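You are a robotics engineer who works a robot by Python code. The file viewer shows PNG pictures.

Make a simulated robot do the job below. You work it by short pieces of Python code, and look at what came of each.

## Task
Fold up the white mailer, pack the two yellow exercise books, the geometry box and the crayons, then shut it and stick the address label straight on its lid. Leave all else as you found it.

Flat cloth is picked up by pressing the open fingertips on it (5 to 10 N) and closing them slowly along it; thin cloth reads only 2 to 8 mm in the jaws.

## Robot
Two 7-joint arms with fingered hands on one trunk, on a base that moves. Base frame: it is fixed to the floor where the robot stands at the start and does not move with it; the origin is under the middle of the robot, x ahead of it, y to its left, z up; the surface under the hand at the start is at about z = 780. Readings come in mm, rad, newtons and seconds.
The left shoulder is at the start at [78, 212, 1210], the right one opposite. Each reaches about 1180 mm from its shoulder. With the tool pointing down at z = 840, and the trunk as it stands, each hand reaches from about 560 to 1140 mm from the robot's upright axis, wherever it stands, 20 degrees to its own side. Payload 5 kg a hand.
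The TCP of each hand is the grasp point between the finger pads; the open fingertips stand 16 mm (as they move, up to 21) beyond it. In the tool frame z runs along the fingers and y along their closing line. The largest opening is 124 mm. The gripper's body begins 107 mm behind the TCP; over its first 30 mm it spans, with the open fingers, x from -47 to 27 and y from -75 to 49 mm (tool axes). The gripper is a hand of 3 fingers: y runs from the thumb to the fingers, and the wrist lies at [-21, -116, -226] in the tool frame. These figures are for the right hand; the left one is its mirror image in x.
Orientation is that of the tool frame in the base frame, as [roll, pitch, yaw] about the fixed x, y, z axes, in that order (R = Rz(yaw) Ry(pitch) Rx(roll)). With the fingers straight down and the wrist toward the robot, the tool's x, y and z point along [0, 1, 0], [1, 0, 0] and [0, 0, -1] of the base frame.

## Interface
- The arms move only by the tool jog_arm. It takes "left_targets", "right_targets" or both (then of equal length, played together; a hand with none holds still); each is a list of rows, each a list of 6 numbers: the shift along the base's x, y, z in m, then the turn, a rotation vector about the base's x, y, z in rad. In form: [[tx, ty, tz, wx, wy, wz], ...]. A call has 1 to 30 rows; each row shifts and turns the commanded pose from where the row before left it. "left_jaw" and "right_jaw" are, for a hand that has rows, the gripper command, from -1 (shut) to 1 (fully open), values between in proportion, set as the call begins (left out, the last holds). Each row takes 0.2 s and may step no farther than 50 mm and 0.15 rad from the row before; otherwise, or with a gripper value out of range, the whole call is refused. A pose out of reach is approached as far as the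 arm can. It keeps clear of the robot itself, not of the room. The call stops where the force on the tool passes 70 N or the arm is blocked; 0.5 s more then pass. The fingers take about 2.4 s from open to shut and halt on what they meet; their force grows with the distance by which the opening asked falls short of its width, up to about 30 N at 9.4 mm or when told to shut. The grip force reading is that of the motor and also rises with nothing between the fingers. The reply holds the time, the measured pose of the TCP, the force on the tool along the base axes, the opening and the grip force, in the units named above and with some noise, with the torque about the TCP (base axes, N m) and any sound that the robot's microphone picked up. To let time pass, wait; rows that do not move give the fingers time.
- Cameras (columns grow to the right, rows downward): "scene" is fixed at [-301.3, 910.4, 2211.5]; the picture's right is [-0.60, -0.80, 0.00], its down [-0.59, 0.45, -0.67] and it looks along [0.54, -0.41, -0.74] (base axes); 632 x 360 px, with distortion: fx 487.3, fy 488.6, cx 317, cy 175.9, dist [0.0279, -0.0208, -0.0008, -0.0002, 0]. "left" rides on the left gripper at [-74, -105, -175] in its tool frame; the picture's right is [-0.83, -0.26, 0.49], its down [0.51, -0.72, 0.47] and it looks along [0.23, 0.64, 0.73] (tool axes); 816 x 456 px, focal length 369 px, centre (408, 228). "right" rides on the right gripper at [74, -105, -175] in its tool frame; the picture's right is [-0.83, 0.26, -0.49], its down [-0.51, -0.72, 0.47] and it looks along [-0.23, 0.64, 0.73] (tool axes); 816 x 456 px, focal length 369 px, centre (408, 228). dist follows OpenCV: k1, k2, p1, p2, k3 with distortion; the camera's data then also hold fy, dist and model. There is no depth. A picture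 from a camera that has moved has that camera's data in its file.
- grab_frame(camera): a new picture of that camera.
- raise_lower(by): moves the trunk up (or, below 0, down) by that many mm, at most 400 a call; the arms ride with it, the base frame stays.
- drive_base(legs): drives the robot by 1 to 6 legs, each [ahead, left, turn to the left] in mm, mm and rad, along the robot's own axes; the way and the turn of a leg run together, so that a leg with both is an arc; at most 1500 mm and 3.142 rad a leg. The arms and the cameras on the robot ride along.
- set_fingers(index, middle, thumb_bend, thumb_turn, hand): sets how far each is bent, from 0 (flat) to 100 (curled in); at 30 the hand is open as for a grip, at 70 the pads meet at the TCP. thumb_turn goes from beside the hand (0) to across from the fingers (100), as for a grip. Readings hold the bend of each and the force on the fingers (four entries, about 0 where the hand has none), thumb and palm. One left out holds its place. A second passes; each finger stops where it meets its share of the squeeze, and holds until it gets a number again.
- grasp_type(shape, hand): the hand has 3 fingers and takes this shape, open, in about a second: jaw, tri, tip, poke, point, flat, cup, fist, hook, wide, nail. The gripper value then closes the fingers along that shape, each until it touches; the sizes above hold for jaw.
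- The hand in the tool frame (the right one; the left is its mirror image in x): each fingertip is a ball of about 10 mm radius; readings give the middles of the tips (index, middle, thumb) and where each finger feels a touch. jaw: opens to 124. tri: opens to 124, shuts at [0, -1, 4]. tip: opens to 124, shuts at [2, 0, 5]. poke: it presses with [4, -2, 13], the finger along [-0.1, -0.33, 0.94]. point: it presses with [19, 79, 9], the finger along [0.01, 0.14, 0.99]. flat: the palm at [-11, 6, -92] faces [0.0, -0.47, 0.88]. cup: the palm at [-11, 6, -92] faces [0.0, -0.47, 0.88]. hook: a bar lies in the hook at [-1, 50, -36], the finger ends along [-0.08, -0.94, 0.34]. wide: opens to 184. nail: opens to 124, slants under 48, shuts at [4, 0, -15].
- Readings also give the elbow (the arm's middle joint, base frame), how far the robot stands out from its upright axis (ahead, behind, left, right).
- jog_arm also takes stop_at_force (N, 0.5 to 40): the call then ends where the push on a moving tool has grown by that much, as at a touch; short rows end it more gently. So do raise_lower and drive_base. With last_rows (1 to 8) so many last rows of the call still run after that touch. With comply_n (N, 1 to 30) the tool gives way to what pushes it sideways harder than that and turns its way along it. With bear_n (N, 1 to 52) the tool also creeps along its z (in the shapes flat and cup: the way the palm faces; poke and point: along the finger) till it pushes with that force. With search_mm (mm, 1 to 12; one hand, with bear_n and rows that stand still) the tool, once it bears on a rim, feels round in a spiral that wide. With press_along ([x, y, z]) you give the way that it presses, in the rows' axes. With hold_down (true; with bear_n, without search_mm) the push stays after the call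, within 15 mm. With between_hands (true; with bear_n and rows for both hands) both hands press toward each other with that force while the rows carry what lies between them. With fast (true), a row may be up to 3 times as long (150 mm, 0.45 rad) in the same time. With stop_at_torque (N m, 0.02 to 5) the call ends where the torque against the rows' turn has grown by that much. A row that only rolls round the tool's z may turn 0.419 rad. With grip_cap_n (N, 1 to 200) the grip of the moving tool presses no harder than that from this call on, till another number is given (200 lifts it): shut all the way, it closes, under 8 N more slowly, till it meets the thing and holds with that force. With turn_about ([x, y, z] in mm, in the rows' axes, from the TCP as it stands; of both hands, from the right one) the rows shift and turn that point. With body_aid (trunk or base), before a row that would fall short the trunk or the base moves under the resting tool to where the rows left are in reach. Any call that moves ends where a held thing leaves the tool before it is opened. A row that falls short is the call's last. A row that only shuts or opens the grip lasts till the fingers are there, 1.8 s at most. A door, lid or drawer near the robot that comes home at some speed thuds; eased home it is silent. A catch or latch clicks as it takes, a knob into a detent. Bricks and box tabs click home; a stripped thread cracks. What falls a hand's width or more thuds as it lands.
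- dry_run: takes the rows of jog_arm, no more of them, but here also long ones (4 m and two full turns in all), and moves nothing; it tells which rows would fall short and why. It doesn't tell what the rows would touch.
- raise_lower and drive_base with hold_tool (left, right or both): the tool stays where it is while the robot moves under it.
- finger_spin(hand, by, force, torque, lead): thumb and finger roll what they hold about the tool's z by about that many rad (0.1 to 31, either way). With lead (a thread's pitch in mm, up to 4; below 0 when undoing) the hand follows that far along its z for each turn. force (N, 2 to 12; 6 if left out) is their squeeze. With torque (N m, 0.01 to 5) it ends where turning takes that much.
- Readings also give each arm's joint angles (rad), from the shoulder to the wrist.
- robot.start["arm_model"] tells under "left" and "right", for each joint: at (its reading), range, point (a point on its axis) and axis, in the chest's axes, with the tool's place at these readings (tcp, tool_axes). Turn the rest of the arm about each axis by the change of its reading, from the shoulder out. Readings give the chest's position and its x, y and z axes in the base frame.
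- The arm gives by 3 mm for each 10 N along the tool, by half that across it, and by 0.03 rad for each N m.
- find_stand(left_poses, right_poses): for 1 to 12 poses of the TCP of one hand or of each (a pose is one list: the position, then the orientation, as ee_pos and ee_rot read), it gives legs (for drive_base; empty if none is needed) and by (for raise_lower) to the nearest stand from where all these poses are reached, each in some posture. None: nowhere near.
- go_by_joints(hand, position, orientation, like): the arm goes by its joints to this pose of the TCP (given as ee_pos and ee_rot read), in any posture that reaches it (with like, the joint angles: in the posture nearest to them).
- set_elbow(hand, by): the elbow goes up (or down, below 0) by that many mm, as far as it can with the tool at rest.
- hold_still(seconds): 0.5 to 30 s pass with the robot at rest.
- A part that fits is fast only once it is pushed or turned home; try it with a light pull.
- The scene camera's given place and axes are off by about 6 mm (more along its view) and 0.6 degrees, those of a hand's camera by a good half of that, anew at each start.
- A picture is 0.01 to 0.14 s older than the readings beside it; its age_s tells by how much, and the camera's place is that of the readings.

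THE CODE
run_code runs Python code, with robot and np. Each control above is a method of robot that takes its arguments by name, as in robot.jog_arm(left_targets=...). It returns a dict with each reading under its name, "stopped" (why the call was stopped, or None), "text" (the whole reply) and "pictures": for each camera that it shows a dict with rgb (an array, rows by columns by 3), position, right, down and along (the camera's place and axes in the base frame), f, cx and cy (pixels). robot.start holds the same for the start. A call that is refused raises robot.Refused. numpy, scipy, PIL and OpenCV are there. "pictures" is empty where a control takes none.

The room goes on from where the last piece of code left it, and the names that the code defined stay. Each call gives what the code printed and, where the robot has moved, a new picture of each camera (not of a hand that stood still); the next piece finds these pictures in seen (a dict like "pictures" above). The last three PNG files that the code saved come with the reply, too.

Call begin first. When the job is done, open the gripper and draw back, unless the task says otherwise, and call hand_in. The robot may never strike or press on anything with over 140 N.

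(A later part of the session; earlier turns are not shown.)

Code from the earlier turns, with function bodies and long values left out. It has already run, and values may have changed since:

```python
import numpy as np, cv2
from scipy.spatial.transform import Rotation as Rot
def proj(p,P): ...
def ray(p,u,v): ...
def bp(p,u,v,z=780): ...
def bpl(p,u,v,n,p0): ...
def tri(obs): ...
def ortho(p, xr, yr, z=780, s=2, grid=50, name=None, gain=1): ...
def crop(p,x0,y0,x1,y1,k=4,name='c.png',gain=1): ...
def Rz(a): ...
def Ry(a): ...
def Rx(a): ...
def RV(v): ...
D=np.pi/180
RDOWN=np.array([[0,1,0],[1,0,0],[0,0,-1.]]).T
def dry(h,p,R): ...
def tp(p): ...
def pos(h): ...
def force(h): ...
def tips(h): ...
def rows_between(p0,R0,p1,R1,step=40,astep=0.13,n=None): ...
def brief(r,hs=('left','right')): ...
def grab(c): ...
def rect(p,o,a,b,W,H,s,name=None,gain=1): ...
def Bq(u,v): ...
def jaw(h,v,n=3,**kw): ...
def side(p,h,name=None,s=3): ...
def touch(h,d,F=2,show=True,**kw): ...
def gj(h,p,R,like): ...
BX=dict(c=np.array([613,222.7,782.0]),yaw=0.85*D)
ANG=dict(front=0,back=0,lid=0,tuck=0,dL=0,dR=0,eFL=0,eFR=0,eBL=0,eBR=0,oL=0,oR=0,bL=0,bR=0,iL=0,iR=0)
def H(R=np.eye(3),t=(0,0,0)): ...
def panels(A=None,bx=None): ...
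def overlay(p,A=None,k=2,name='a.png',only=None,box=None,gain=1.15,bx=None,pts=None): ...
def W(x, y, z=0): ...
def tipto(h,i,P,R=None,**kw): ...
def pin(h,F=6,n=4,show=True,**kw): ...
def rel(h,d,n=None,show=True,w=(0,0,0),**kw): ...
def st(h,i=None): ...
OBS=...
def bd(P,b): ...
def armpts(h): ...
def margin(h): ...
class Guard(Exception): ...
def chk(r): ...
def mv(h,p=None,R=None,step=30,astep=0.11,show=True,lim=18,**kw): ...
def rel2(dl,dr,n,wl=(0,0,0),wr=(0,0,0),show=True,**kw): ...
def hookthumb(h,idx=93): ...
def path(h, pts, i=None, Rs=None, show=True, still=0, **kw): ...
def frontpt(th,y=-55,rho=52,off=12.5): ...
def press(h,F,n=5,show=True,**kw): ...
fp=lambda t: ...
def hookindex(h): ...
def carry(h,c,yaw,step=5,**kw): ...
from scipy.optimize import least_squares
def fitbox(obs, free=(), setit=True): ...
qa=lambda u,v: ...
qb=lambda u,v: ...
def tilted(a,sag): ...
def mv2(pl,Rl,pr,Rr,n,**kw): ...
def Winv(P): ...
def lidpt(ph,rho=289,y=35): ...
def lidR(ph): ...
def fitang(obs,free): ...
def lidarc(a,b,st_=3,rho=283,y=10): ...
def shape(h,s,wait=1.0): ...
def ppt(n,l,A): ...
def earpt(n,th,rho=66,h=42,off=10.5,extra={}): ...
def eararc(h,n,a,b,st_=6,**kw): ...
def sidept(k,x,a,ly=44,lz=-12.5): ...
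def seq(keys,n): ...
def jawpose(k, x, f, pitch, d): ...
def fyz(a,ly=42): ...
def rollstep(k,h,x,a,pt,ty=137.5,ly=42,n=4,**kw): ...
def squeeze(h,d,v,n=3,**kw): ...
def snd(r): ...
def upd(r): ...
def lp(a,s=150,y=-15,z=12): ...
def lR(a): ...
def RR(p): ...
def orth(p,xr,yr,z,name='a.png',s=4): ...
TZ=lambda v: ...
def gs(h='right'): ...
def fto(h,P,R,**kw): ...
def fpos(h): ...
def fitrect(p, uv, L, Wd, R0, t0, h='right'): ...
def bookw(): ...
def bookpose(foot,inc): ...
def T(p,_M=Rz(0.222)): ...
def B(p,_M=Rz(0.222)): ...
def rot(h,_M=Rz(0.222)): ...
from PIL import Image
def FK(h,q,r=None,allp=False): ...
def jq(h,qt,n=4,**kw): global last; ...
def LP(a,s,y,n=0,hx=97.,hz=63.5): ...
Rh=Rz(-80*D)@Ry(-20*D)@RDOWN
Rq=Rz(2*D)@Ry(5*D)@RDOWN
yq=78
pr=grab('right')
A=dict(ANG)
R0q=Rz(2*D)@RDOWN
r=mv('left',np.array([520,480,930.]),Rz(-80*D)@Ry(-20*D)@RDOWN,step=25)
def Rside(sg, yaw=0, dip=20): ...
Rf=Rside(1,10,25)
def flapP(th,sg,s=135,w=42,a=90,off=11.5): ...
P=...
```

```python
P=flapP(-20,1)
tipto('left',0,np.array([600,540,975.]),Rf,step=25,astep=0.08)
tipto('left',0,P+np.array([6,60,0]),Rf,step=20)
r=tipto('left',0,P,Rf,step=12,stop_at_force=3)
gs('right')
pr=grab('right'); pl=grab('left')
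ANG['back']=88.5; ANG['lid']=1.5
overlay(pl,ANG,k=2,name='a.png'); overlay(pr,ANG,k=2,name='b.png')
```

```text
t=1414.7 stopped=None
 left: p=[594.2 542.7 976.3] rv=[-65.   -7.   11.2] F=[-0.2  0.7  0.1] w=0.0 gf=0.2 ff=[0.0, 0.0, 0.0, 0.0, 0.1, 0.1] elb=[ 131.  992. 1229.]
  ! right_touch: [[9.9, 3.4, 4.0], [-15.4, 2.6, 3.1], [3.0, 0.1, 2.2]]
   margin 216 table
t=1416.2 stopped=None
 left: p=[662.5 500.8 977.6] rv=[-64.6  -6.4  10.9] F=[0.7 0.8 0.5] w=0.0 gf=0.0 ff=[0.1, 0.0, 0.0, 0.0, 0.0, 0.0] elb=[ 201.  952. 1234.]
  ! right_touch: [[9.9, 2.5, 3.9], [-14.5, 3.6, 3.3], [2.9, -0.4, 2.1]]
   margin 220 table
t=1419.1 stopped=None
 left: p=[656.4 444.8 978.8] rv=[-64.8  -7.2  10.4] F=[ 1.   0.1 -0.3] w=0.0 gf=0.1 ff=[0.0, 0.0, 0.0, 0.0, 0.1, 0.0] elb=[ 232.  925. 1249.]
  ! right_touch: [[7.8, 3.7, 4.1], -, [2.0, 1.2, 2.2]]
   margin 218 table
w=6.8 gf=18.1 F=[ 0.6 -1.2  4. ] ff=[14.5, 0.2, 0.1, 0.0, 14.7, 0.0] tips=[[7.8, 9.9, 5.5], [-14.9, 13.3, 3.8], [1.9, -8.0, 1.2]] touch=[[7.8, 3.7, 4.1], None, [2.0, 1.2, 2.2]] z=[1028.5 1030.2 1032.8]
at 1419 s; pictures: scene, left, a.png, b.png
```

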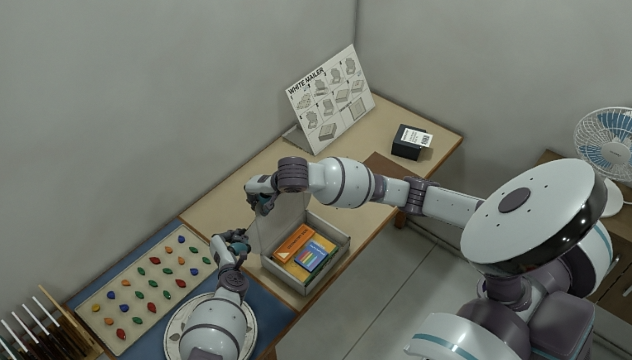

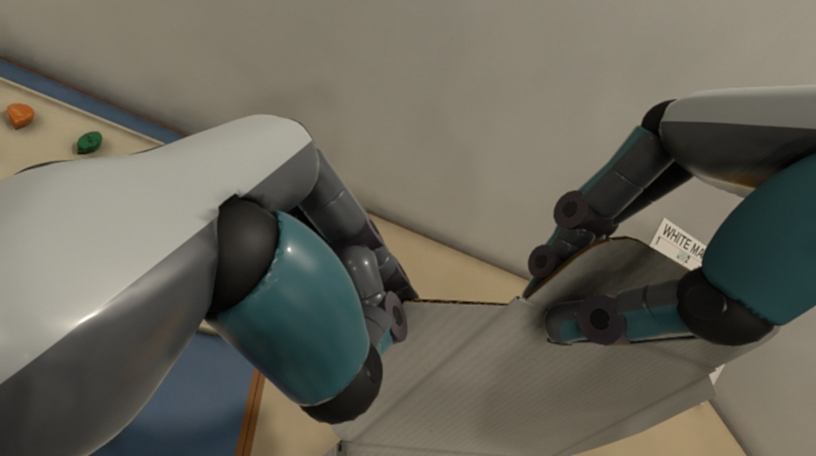

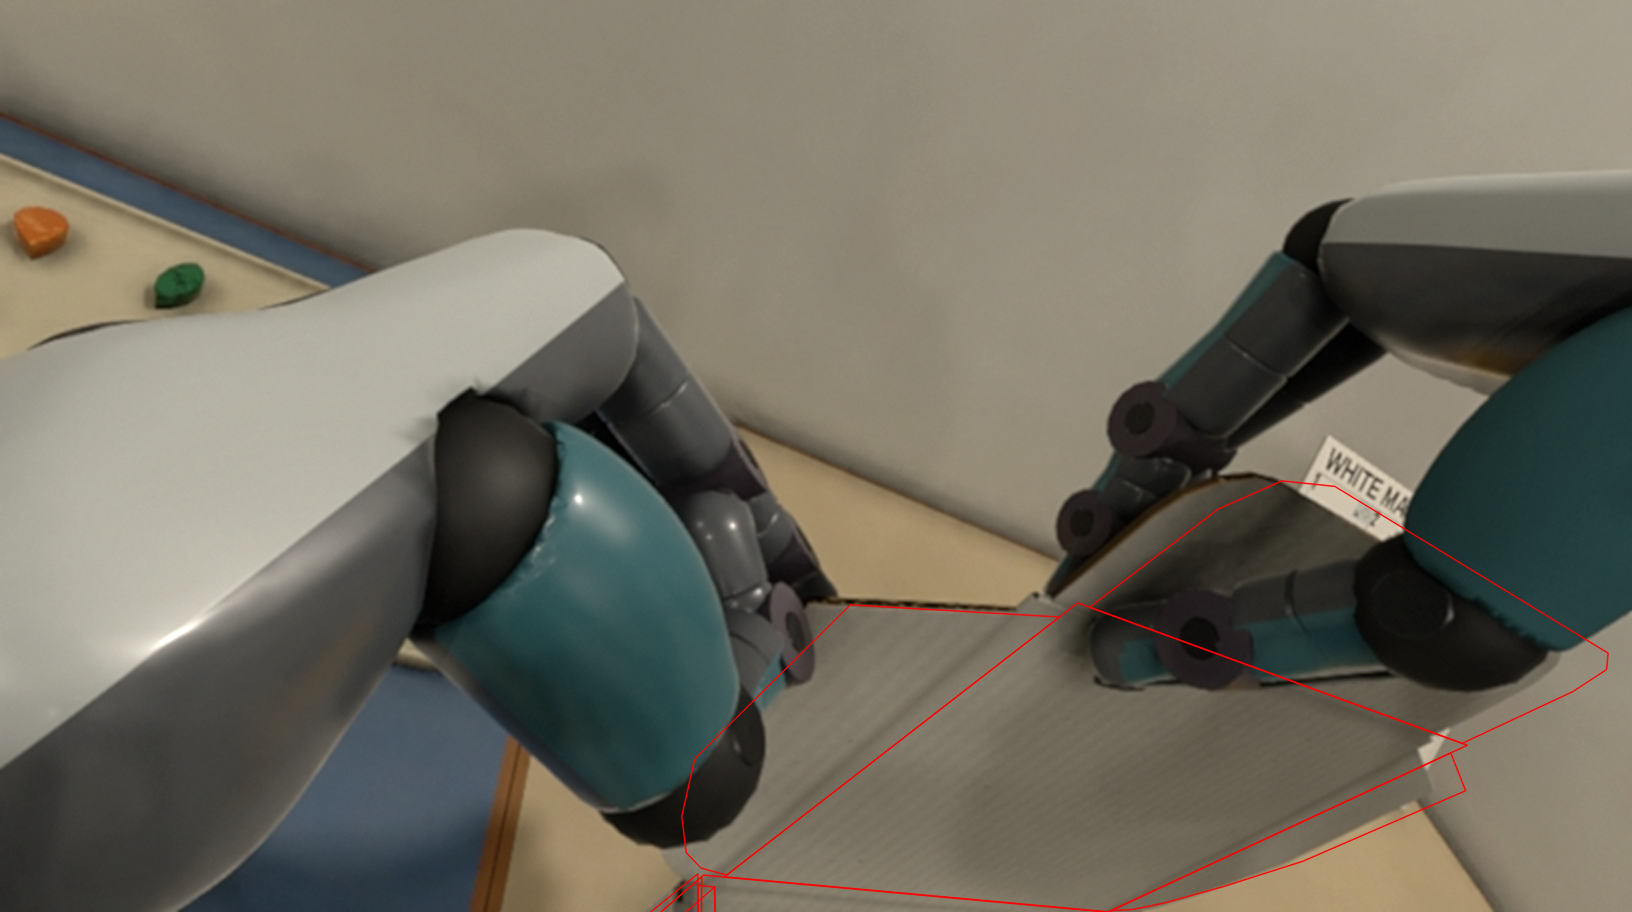

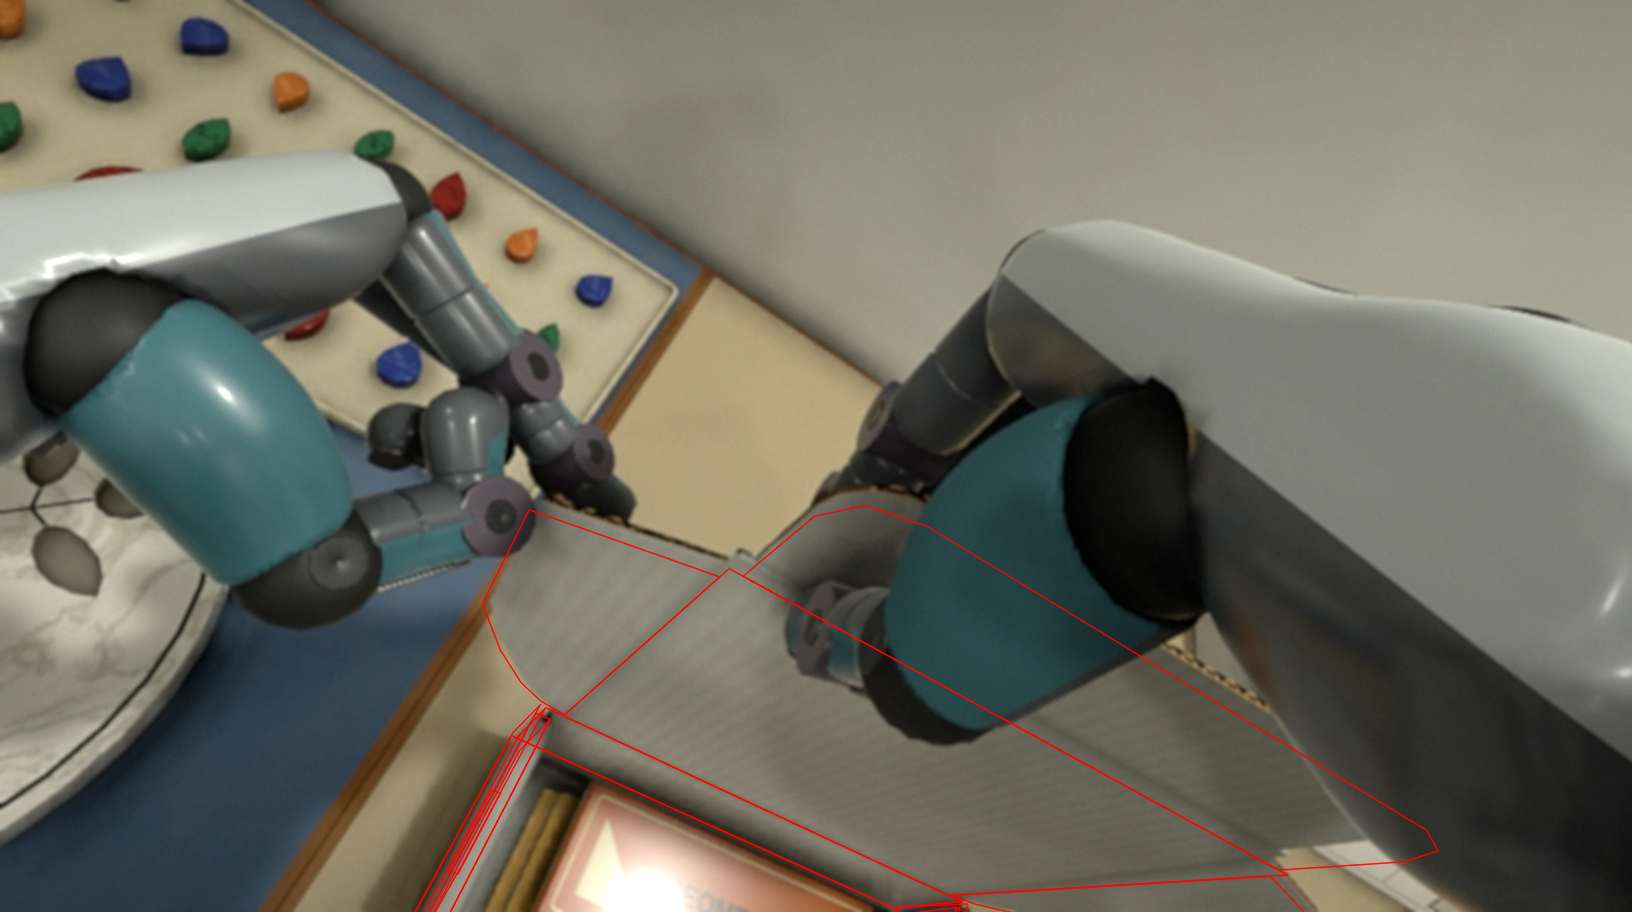

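```python
def sweep(h,sg,ths,R,s=135,w=42,a=90):
    o='right' if h=='left' else 'left'
    for th in ths:
        r=tipto(h,0,flapP(th,sg,s,w,a),R,step=4,show=False)
        print(th,np.round(Winv(tips(h)[0]),1),'F',np.round(force(h),1),'ff',r[h+'_finger forces'],r.get(h+'_touch'),'| hold',np.round(force(o),1),r['stopped'])
        if r['stopped']: break
    return r
r=sweep('left',1,[0,15,30,45,60,75],Rf)
pr=grab('right'); A=dict(ANG); A['dL']=75; overlay(pr,A,k=2,name='b.png')
```

```text
0 [109.7 153.5 199. ] F [ 1.2 -0.2  0.8] ff [0.7, 0.0, 0.1, 0.1, 0.1, 0.1] [[-4.4, -7.0, 3.0], None, None] | hold [-0.8 -0.7  4. ] None
15 [ 97.4 155.2 198.6] F [ 2.7  0.2 -0.8] ff [3.3, 0.1, 0.1, 0.1, 0.0, 0.0] [[-5.4, -5.9, 5.4], None, None] | hold [-0.9 -1.2  4.8] None
30 [ 82.  153.3 200. ] F [ 1.8 -0.6 -0.4] ff [1.9, 0.0, 0.0, 0.1, 0.1, 0.0] [[-7.0, -7.8, 3.4], None, None] | hold [-1.2  1.8 -1.2] None
45 [ 78.  152.4 197.7] F [ 2.   0.5 -0.5] ff [1.9, 0.0, 0.0, 0.0, 0.1, 0.0] [[-6.5, -7.1, 4.1], None, None] | hold [-2.8 -0.3 -3.3] None
60 [ 61.2 143.4 200.1] F [ 3.9  1.3 -0.3] ff [3.4, 0.0, 0.0, 0.0, 0.1, 0.0] [[-8.8, -12.3, 2.4], None, None] | hold [-3.6 -0.2 -2.1] None
75 [ 63.2 136.6 196.6] F [ 1.4  4.1 -0.5] ff [3.7, 0.1, 0.0, 0.0, 0.1, 0.0] [[-8.4, -7.7, 5.0], None, None] | hold [-1.9 -3.9 -3.3] None
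at 1426 s; pictures: scene, right, left, b.png
```

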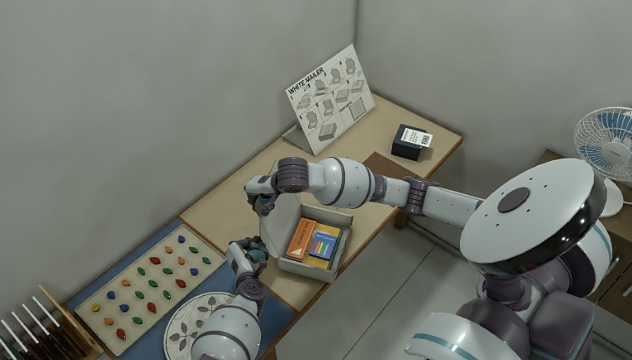

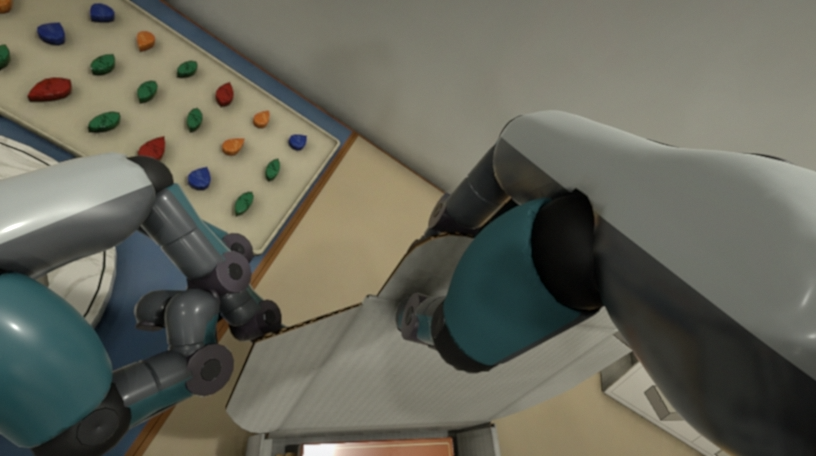

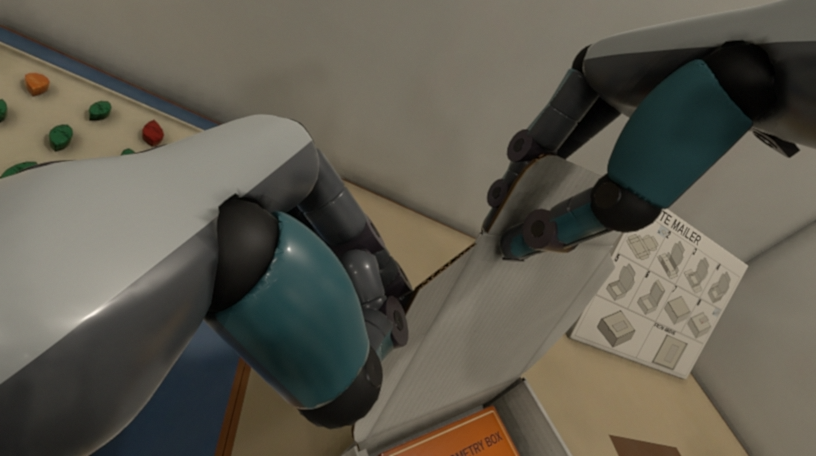

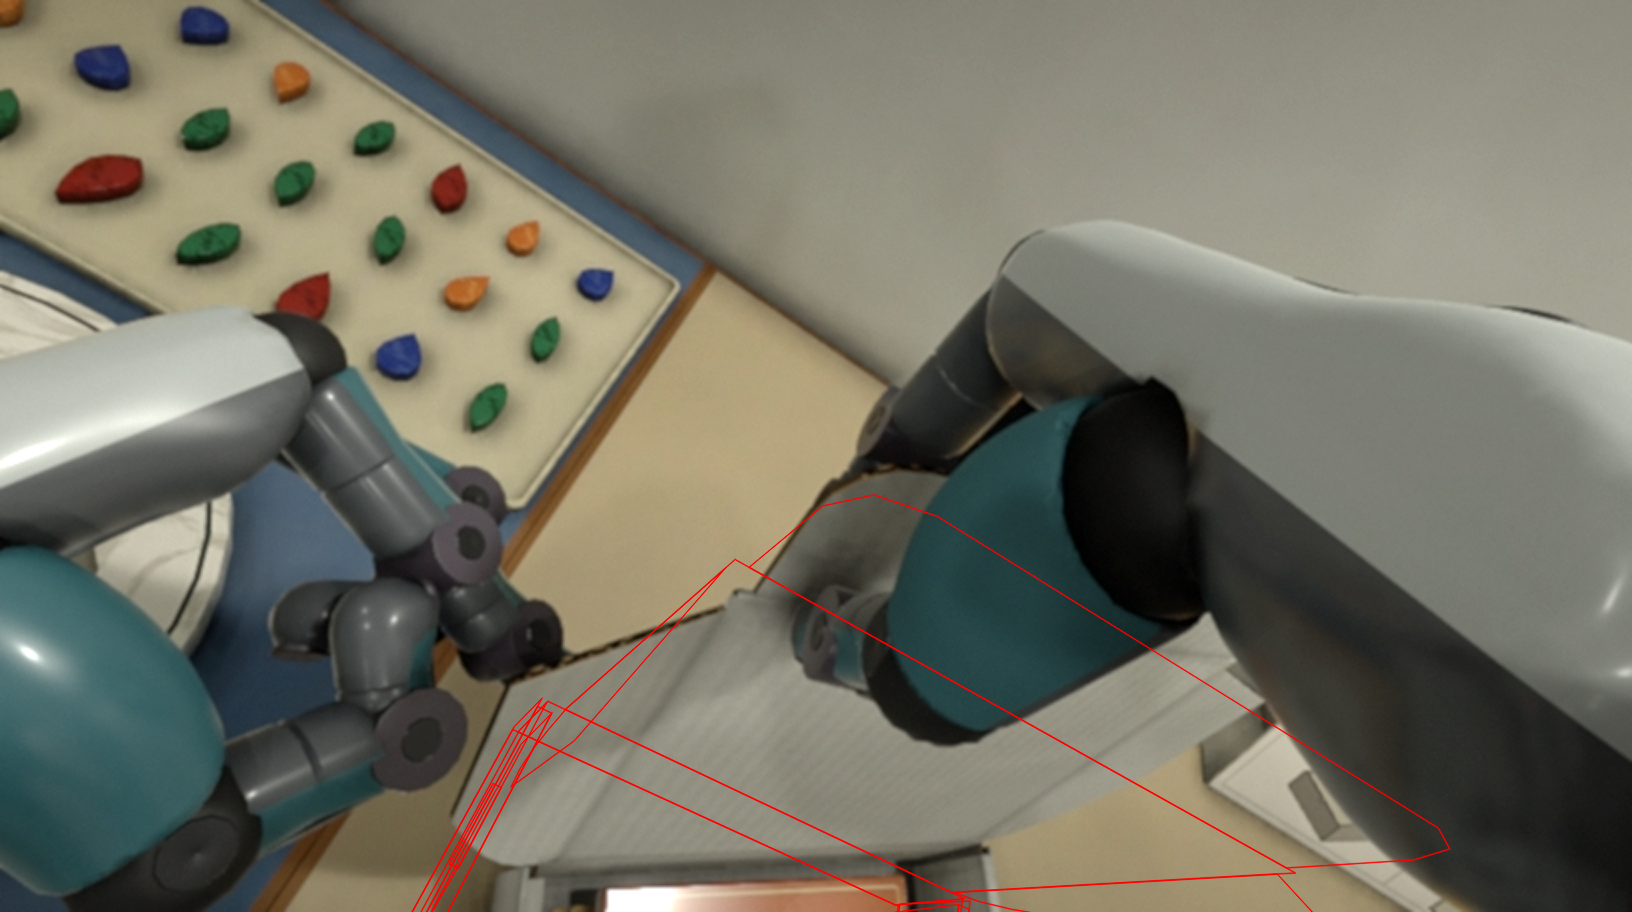

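```python
r=rel('left',np.array([12,25,0.]),4,show=False)
r=rel('left',np.array([-10,50,0.]),4,show=False)
r=mv('left',np.array([450,540,985.]),Rz(-45*D)@Ry(-15*D)@RDOWN,step=25,astep=0.08)
gs('right')
pl=grab('left'); pr=grab('right')
Image.fromarray(pl['rgb']).resize((1632,912),Image.LANCZOS).save('a.png')
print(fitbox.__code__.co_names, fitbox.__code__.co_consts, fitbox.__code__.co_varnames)
print(OBS if 'OBS' in globals() else None)
```

```text
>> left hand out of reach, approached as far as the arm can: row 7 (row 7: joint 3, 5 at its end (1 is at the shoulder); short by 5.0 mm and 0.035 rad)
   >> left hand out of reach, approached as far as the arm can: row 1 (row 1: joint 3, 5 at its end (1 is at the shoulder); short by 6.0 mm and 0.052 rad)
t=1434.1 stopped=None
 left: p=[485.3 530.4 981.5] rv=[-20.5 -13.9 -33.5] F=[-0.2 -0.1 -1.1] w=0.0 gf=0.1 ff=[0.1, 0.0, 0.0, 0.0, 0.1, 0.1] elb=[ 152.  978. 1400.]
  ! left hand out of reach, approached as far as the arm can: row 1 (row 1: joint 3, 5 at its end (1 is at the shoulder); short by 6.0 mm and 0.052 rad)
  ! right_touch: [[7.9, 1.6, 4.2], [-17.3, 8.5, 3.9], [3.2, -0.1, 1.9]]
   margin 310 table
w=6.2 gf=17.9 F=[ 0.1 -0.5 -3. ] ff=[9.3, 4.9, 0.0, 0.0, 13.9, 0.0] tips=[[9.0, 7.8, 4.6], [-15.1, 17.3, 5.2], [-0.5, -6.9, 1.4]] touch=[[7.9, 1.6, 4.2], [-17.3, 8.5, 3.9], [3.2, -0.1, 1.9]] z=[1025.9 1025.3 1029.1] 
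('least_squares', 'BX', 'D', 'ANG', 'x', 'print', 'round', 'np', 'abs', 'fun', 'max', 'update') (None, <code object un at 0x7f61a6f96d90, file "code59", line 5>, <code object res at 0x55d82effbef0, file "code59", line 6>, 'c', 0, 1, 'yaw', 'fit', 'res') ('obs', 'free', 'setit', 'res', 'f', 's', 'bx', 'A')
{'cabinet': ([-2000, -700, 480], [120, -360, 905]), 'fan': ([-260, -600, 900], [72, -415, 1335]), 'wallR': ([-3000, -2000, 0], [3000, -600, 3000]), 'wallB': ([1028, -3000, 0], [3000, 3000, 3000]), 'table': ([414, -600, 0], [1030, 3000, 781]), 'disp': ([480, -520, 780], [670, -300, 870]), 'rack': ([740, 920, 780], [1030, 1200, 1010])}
at 1434 s; pictures: scene, left, a.png
```

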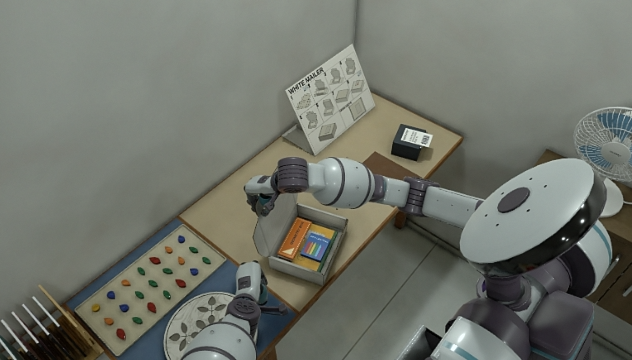

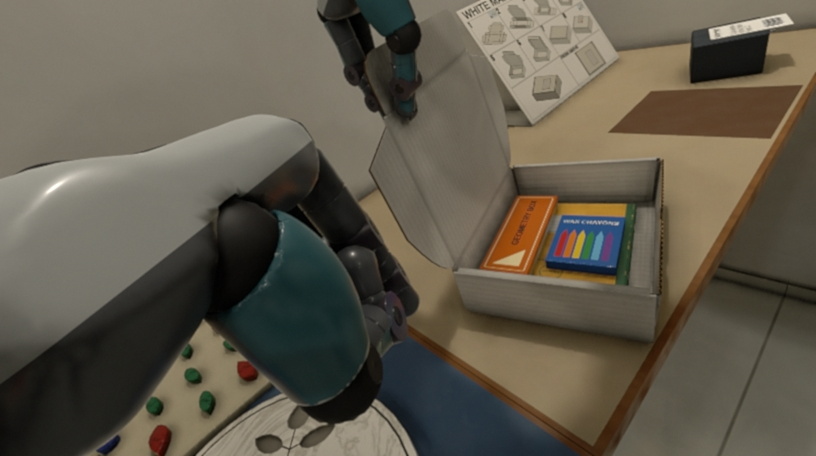

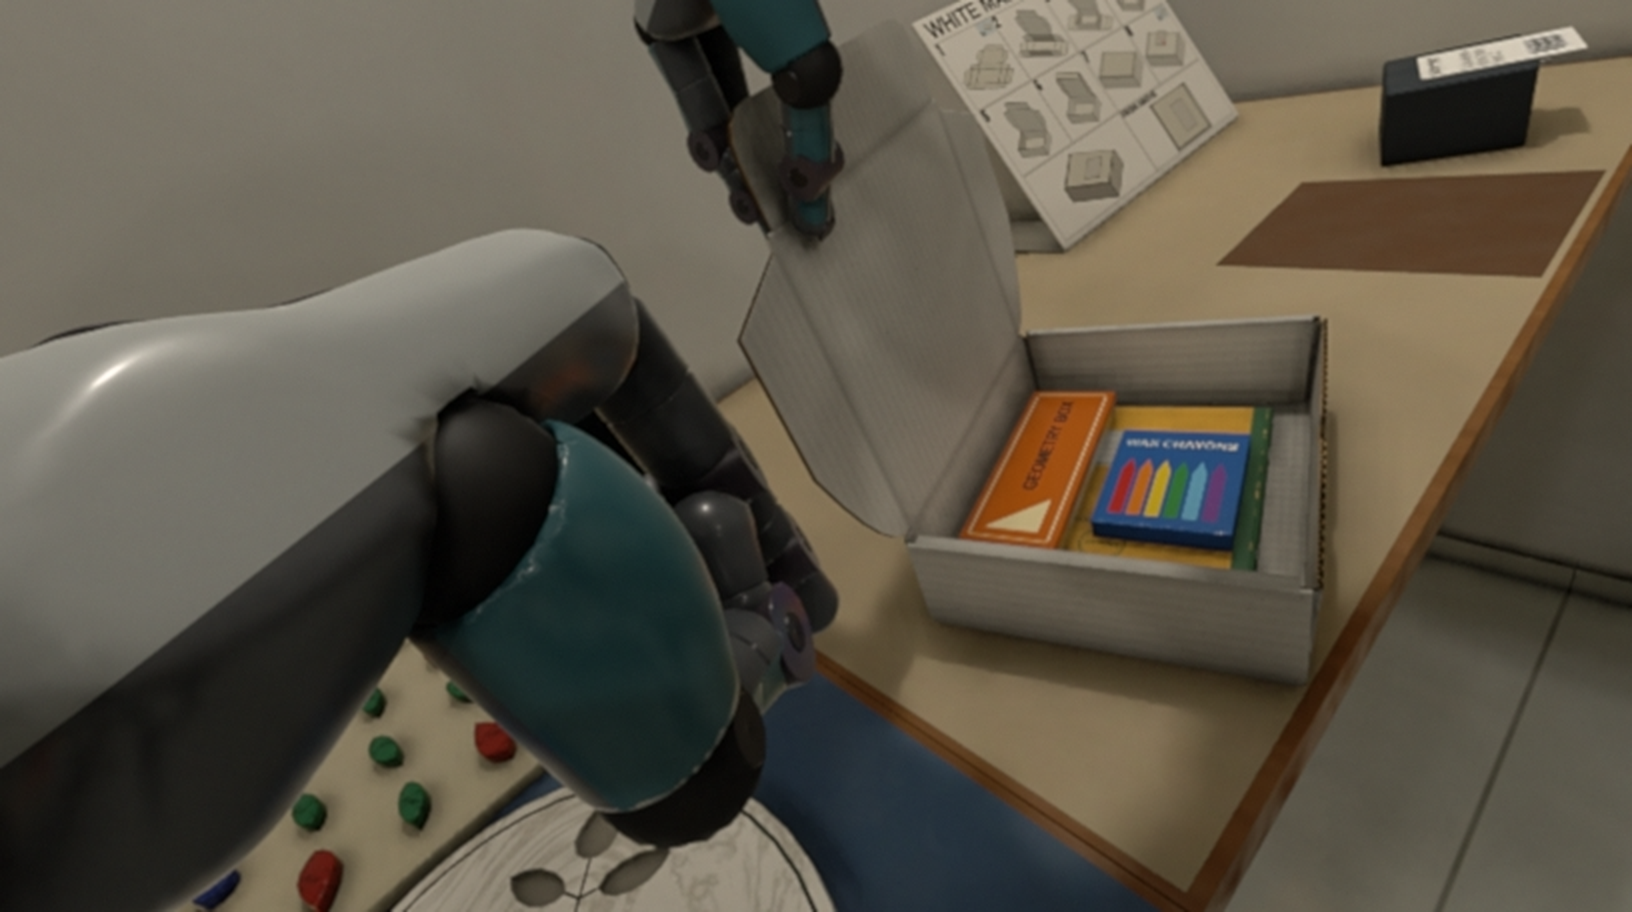

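```python
r=press('right',2,n=8)
last=robot.set_elbow(hand='left',by=-220); upd(last); print(last['left_joint angles'],last['stopped'])
r=mv('left',np.array([450,540,985.]),Rz(-45*D)@Ry(-15*D)@RDOWN,step=25,astep=0.08); print(r['left_joint angles'])
pl=grab('left')
Image.fromarray(pl['rgb']).resize((1632,912),Image.LANCZOS).save('a.png')
```

```text
t=1435.9 stopped=None
 right: p=[ 640.7  369.6 1029.3] rv=[0.1 0.  2.1] F=[0.5 0.4 2.4] w=5.7 gf=17.9 ff=[10.4, 5.5, 0.0, 0.1, 15.7, 0.1] elb=[ 299.   25. 1051.]
  ! right_touch: [[7.3, 2.3, 4.2], [-16.7, 9.6, 3.9], [2.6, 0.2, 1.6]]
   >> left hand out of reach, approached as far as the arm can: row 1
[2.384, 1.059, -2.567, 2.143, 2.819, 0.175, -0.951] None
   >> left hand out of reach, approached as far as the arm can: row 1 (row 1: joint 3, 5 at its end (1 is at the shoulder); short by 6.0 mm and 0.052 rad)
t=1437.2 stopped=None
 left: p=[482.7 530.5 977.9] rv=[-18.9 -14.4 -35. ] F=[ 0.8  0.3 -0.6] w=0.0 gf=0.0 ff=[0.0, 0.1, 0.1, 0.0, 0.1, 0.1] elb=[ 154.  978. 1395.]
  ! left hand out of reach, approached as far as the arm can: row 1 (row 1: joint 3, 5 at its end (1 is at the shoulder); short by 6.0 mm and 0.052 rad)
  ! right_touch: [[7.2, 2.1, 3.8], [-18.4, 9.7, 5.3], [2.2, 0.1, 3.3]]
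   margin 309 table
[2.381, 1.063, -2.567, 2.147, 2.838, 0.173, -1.012]
at 1437 s; pictures: scene, a.png
```

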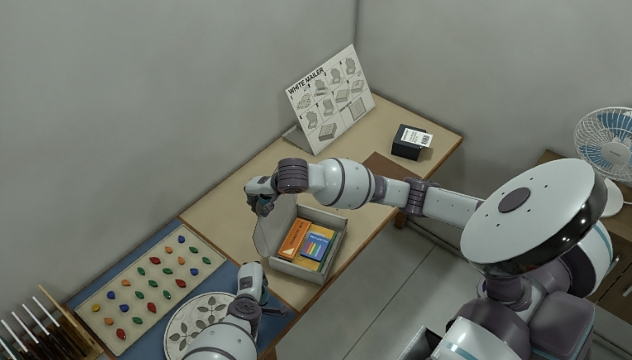

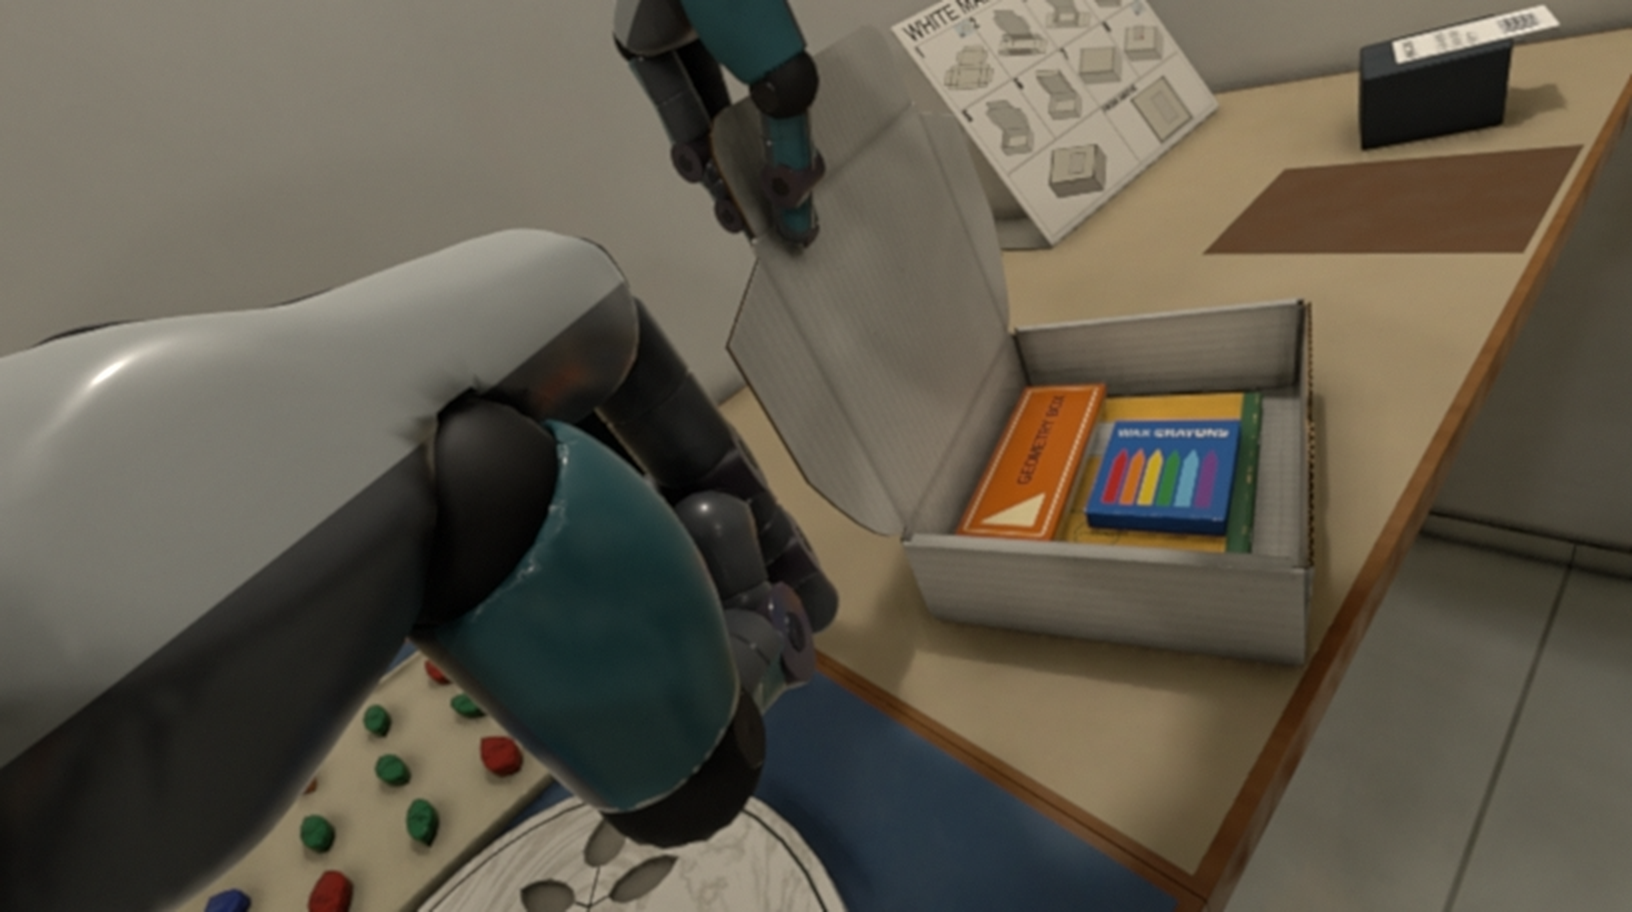

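```python
last=robot.hold_still(seconds=0.5); upd(last)
q=np.array(last['left_joint angles']); print(q, FK('left',q)[0], pos('left'))
qn=np.array([1.433, 1.314, -1.344, 2.314, 0.969, -0.703, 0.48])
for s in np.linspace(0,1,9):
    p,R,P=FK('left',q+(qn-q)*s,allp=True); print(np.round(p),np.round(R[:,2],2),np.round(P[3]),np.round(P[5]))
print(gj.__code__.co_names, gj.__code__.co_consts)
```

```text
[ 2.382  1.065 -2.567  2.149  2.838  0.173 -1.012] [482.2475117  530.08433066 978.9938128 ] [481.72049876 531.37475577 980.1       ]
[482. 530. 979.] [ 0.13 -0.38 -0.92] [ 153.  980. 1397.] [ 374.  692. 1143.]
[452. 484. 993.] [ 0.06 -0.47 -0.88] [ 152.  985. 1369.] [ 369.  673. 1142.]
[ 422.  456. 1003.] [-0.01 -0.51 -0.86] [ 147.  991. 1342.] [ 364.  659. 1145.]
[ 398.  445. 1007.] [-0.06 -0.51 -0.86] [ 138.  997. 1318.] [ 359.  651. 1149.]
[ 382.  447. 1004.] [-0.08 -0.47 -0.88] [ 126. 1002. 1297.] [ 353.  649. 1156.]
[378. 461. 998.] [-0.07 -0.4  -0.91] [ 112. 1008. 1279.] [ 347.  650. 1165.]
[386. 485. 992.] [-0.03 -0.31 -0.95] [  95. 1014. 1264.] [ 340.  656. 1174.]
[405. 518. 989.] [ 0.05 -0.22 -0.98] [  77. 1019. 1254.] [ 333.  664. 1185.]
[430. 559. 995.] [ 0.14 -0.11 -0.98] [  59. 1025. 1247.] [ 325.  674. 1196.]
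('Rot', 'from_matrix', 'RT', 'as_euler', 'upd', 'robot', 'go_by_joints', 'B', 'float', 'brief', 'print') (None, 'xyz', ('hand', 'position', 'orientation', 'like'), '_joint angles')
at 1438 s; pictures: scene
```

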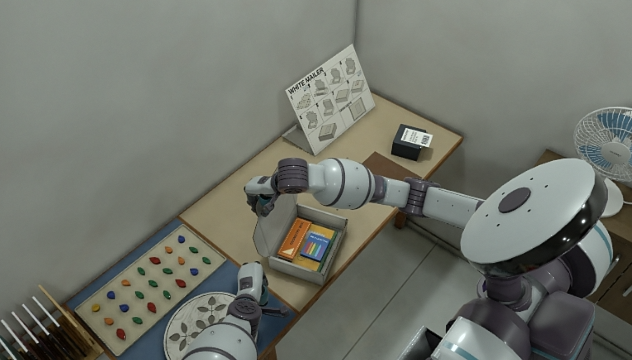

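```python
try:
    r=gj('left',np.array([430,560,990.]),Rz(-40*D)@Ry(-10*D)@RDOWN,[float(x) for x in qn])
except Exception as e:
    print('ERR',e)
last=robot.hold_still(seconds=0.5); upd(last); print(last['left_joint angles']); gs('right')
pl=grab('left')
Image.fromarray(pl['rgb']).resize((1632,912),Image.LANCZOS).save('a.png')
```

```text
t=1441.5 stopped=None
 left: p=[428.7 559.1 990.1] rv=[ -3.7  -9.5 -39.7] F=[-0.3 -0.4  0.2] w=0.0 gf=0.0 ff=[0.0, 0.0, 0.0, 0.0, 0.1, 0.0] elb=[  59. 1024. 1249.]
  ! right_touch: [[7.1, 2.3, 4.0], [-17.6, 8.6, 4.8], [2.5, -1.3, 2.7]]
[1.471, 1.316, -1.384, 2.311, 0.981, -0.696, 0.476]
[1.471, 1.316, -1.386, 2.311, 0.981, -0.696, 0.476]
w=4.8 gf=17.7 F=[0.8 0.2 1.3] ff=[9.4, 5.9, 0.0, 0.1, 15.1, 0.0] tips=[[9.5, 8.3, 4.9], [-16.3, 16.1, 4.9], [0.1, -6.7, 2.0]] touch=[[7.7, 1.5, 3.7], [-17.0, 9.7, 4.8], [1.7, 0.0, 3.2]] z=[1024.  1024.  1026.9]
at 1442 s; pictures: scene, left, a.png
```

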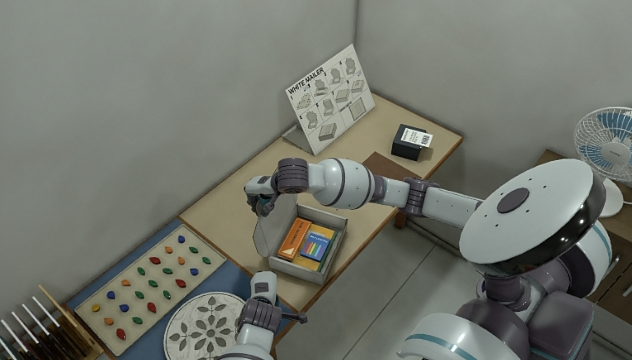

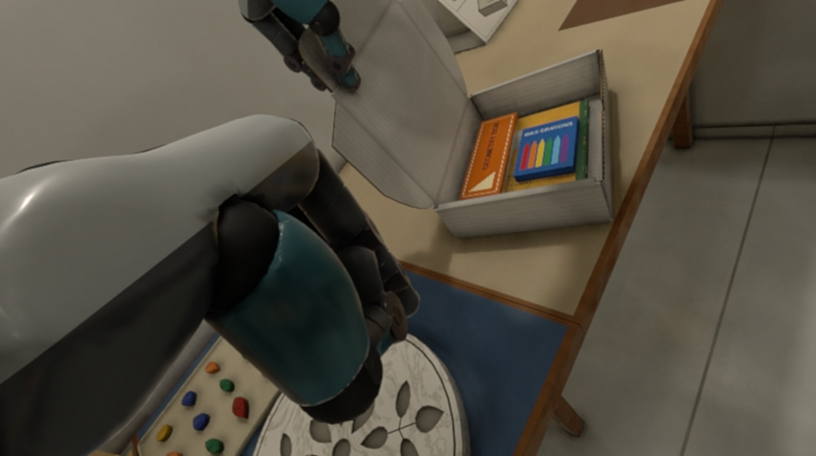

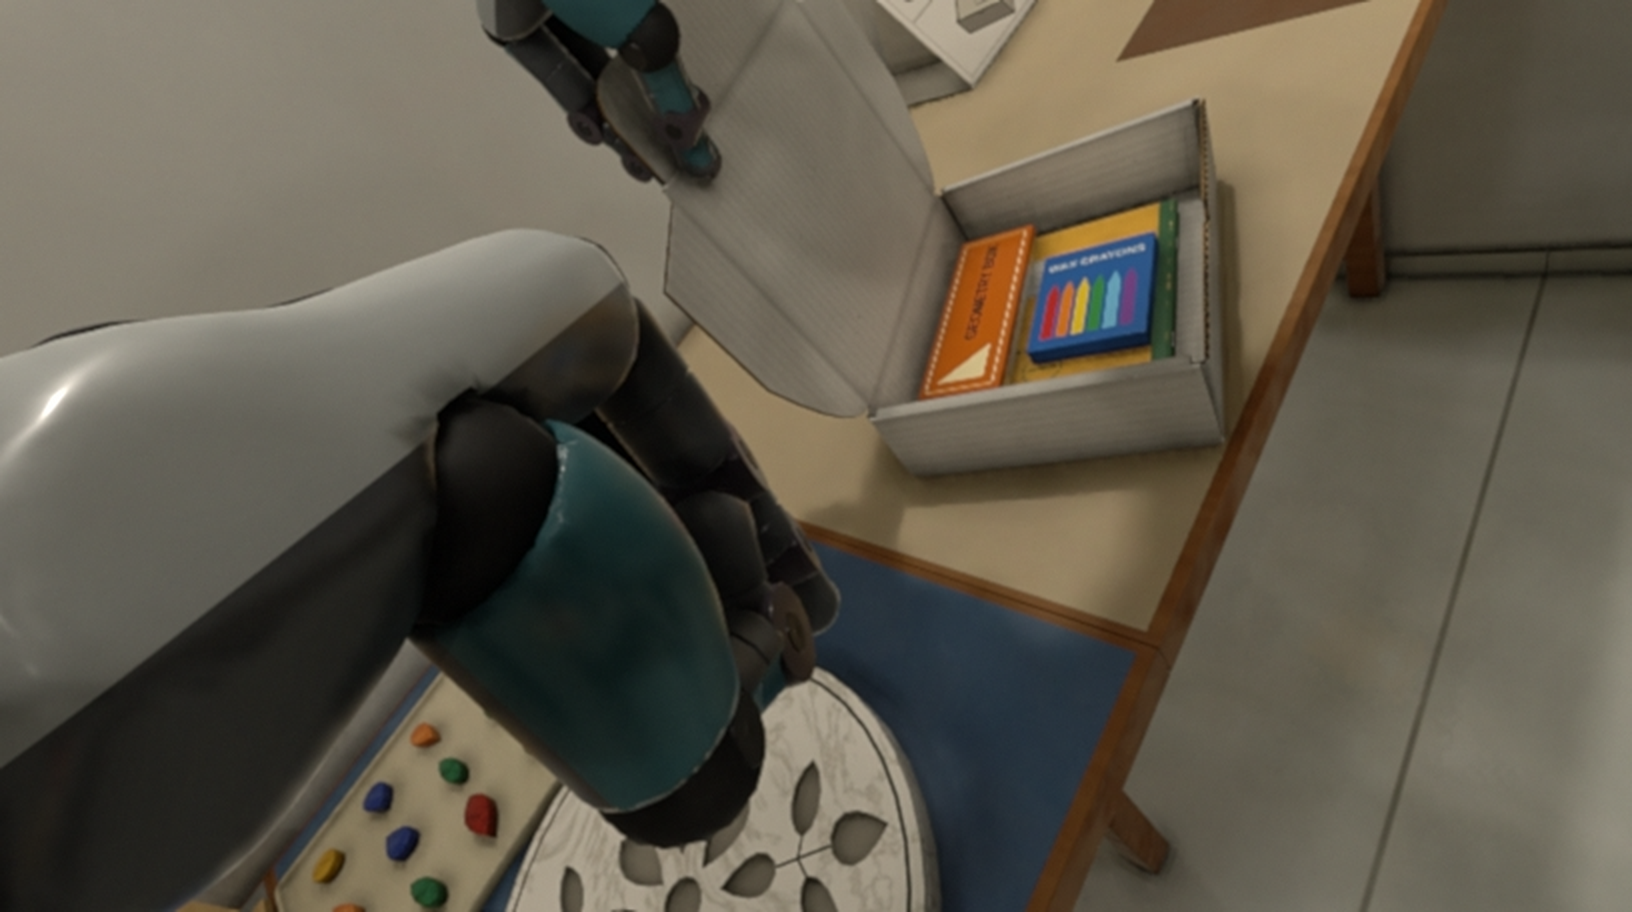

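```python
def fit6(obs,tilt=True,x0=None):
    def Wp(x,l):
        R=Rz(x[2])@(Rot.from_rotvec([x[3],x[4],0]).as_matrix() if tilt else np.eye(3))
        return np.array([x[0],x[1],782+(x[5] if tilt else 0)])+R@np.array(l,float)
    def res(x):
        return np.concatenate([np.ravel(proj(p,Wp(x,l)))[:2]-np.array(uv) for p,uv,l in obs]+[1e-3*np.array(x[3:])])
    s=least_squares(res,x0 or [BX['c'][0],BX['c'][1],BX['yaw'],0,0,0])
    x=s.x; print('c',np.round(x[:2],1),'yaw',round(x[2]/D,1),'tilt',np.round(x[3:5]/D,1),'dz',round(x[5],1),'res',np.round(np.abs(s.fun).max(),1))
    return x
obs=[(pl,(1208/2,364/2),(-96,126,64)),(pl,(1204/2,99/2),(-96,-126,64)),(pl,(871/2,418/2),(96,126,64)),(pl,(942/2,191/2),(96,-126,64)),(pl,(1224/2,443/2),(-97,126,-2)),(pl,(913/2,476/2),(97,126,-2))]
x=fit6(obs); x=fit6(obs,False)
BX['c']=np.array([x[0],x[1],782.]); BX['yaw']=x[2]
print(Winv(pos('right')))
A=dict(ANG); A['lid']=-6; overlay(pl,A,k=2,name='a.png')
```

```text
c [558.3 255.5] yaw 19.8 tilt [ 1.5 -1.3] dz -0.4 res 2.2
c [558.1 253.7] yaw 19.4 tilt [0. 0.] dz 0.0 res 3.3
[116.38883313  81.82357871 246.9       ]
at 1442 s; pictures: a.png
```

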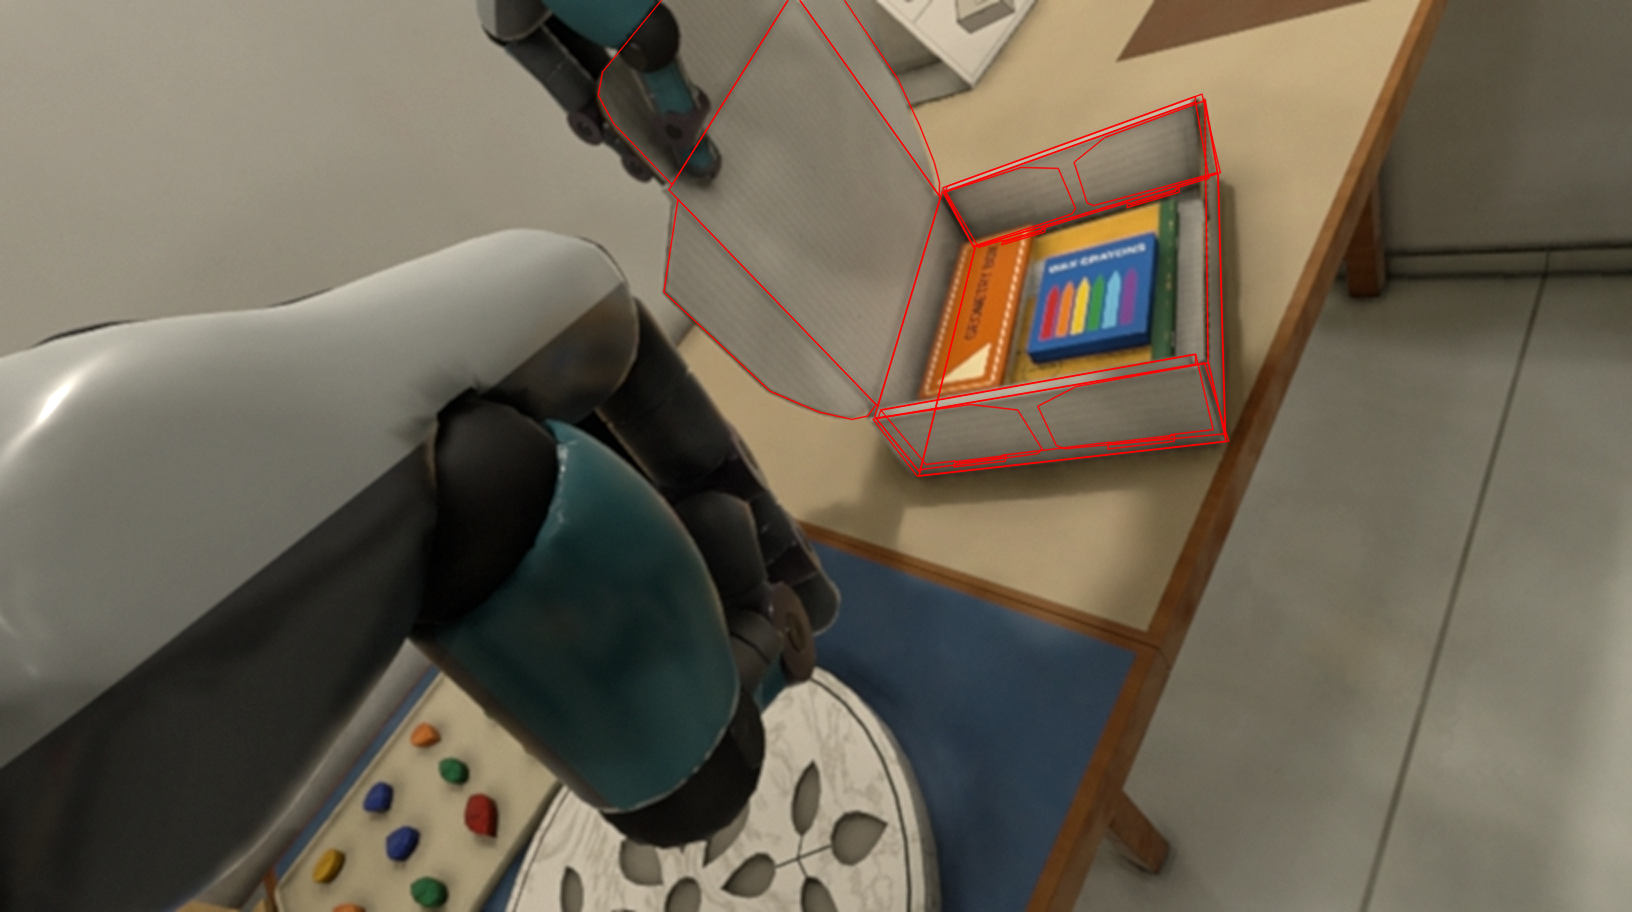

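```python
BX['c']=np.array([556.,253.,782.]); BX['yaw']=19.5*D
def RB(yaw=0,pit=0): return Rz(BX['yaw']+yaw*D)@Ry(pit*D)@RDOWN
r=jaw('right',-0.62,3)
r=mv('right',LP(90,183,70,0,hx=96.5),RB(),step=6,astep=0.05,show=False)
r=jaw('right',-1,5,grip_cap_n=22)
gs('right'); print(Winv(pos('right')))
r=pin('right',8,n=5)
r=pin('right',16,n=6)
gs('right'); print(Winv(pos('right')))
pl=grab('left'); overlay(pl,ANG,k=2,name='a.png')
```

```text
w=0.0 gf=22.0 F=[0.1 0.8 0. ] ff=[14.5, 5.7, 0.0, 0.0, 19.5, 0.0] tips=[[6.8, 7.0, 5.1], [-15.4, 8.6, 4.6], [0.4, -10.4, 3.4]] touch=[[6.8, 0.6, 5.3], [-14.9, 0.3, 5.4], [-0.7, -2.4, 3.1]] z=[1023.6 1024.  1025.3] 
[ 95.15140604  70.98812679 246.7       ]
   >> right_still pressing with: 8
t=1449.3 stopped=None
 right: p=[ 621.9  351.9 1028.2] rv=[ 0.4 -0.3 19. ] F=[ 0.4 -1.1  7.6] w=0.0 gf=22.0 ff=[15.7, 6.3, 0.0, 0.1, 21.2, 0.0] elb=[ 282.  -18. 1049.]
  ! right_touch: [[7.0, 1.3, 5.5], [-15.7, 0.6, 5.7], [-0.2, -2.3, 3.2]]
   >> right_still pressing with: 16
t=1450.7 stopped=None
 right: p=[ 621.8  352.9 1027.3] rv=[ 0.4 -0.4 19. ] F=[ 0.7 -0.6 15.5] w=0.0 gf=22.2 ff=[16.3, 6.9, 0.1, 0.1, 22.6, 0.1] elb=[ 282.  -18. 1049.]
  ! right_touch: [[6.2, 0.8, 5.2], [-14.2, 0.8, 5.0], [-1.1, -1.5, 3.4]]
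w=0.0 gf=22.2 F=[ 0.7 -0.6 15.5] ff=[16.3, 6.9, 0.1, 0.1, 22.6, 0.1] tips=[[6.8, 7.0, 5.1], [-14.6, 8.2, 4.3], [-0.6, -9.9, 3.4]] touch=[[6.2, 0.8, 5.2], [-14.2, 0.8, 5.0], [-1.1, -1.5, 3.4]] z=[1022.3 1023.  1023.8] 
[ 95.31488423  72.18532138 245.3       ]
at 1451 s; pictures: scene, right, a.png
```

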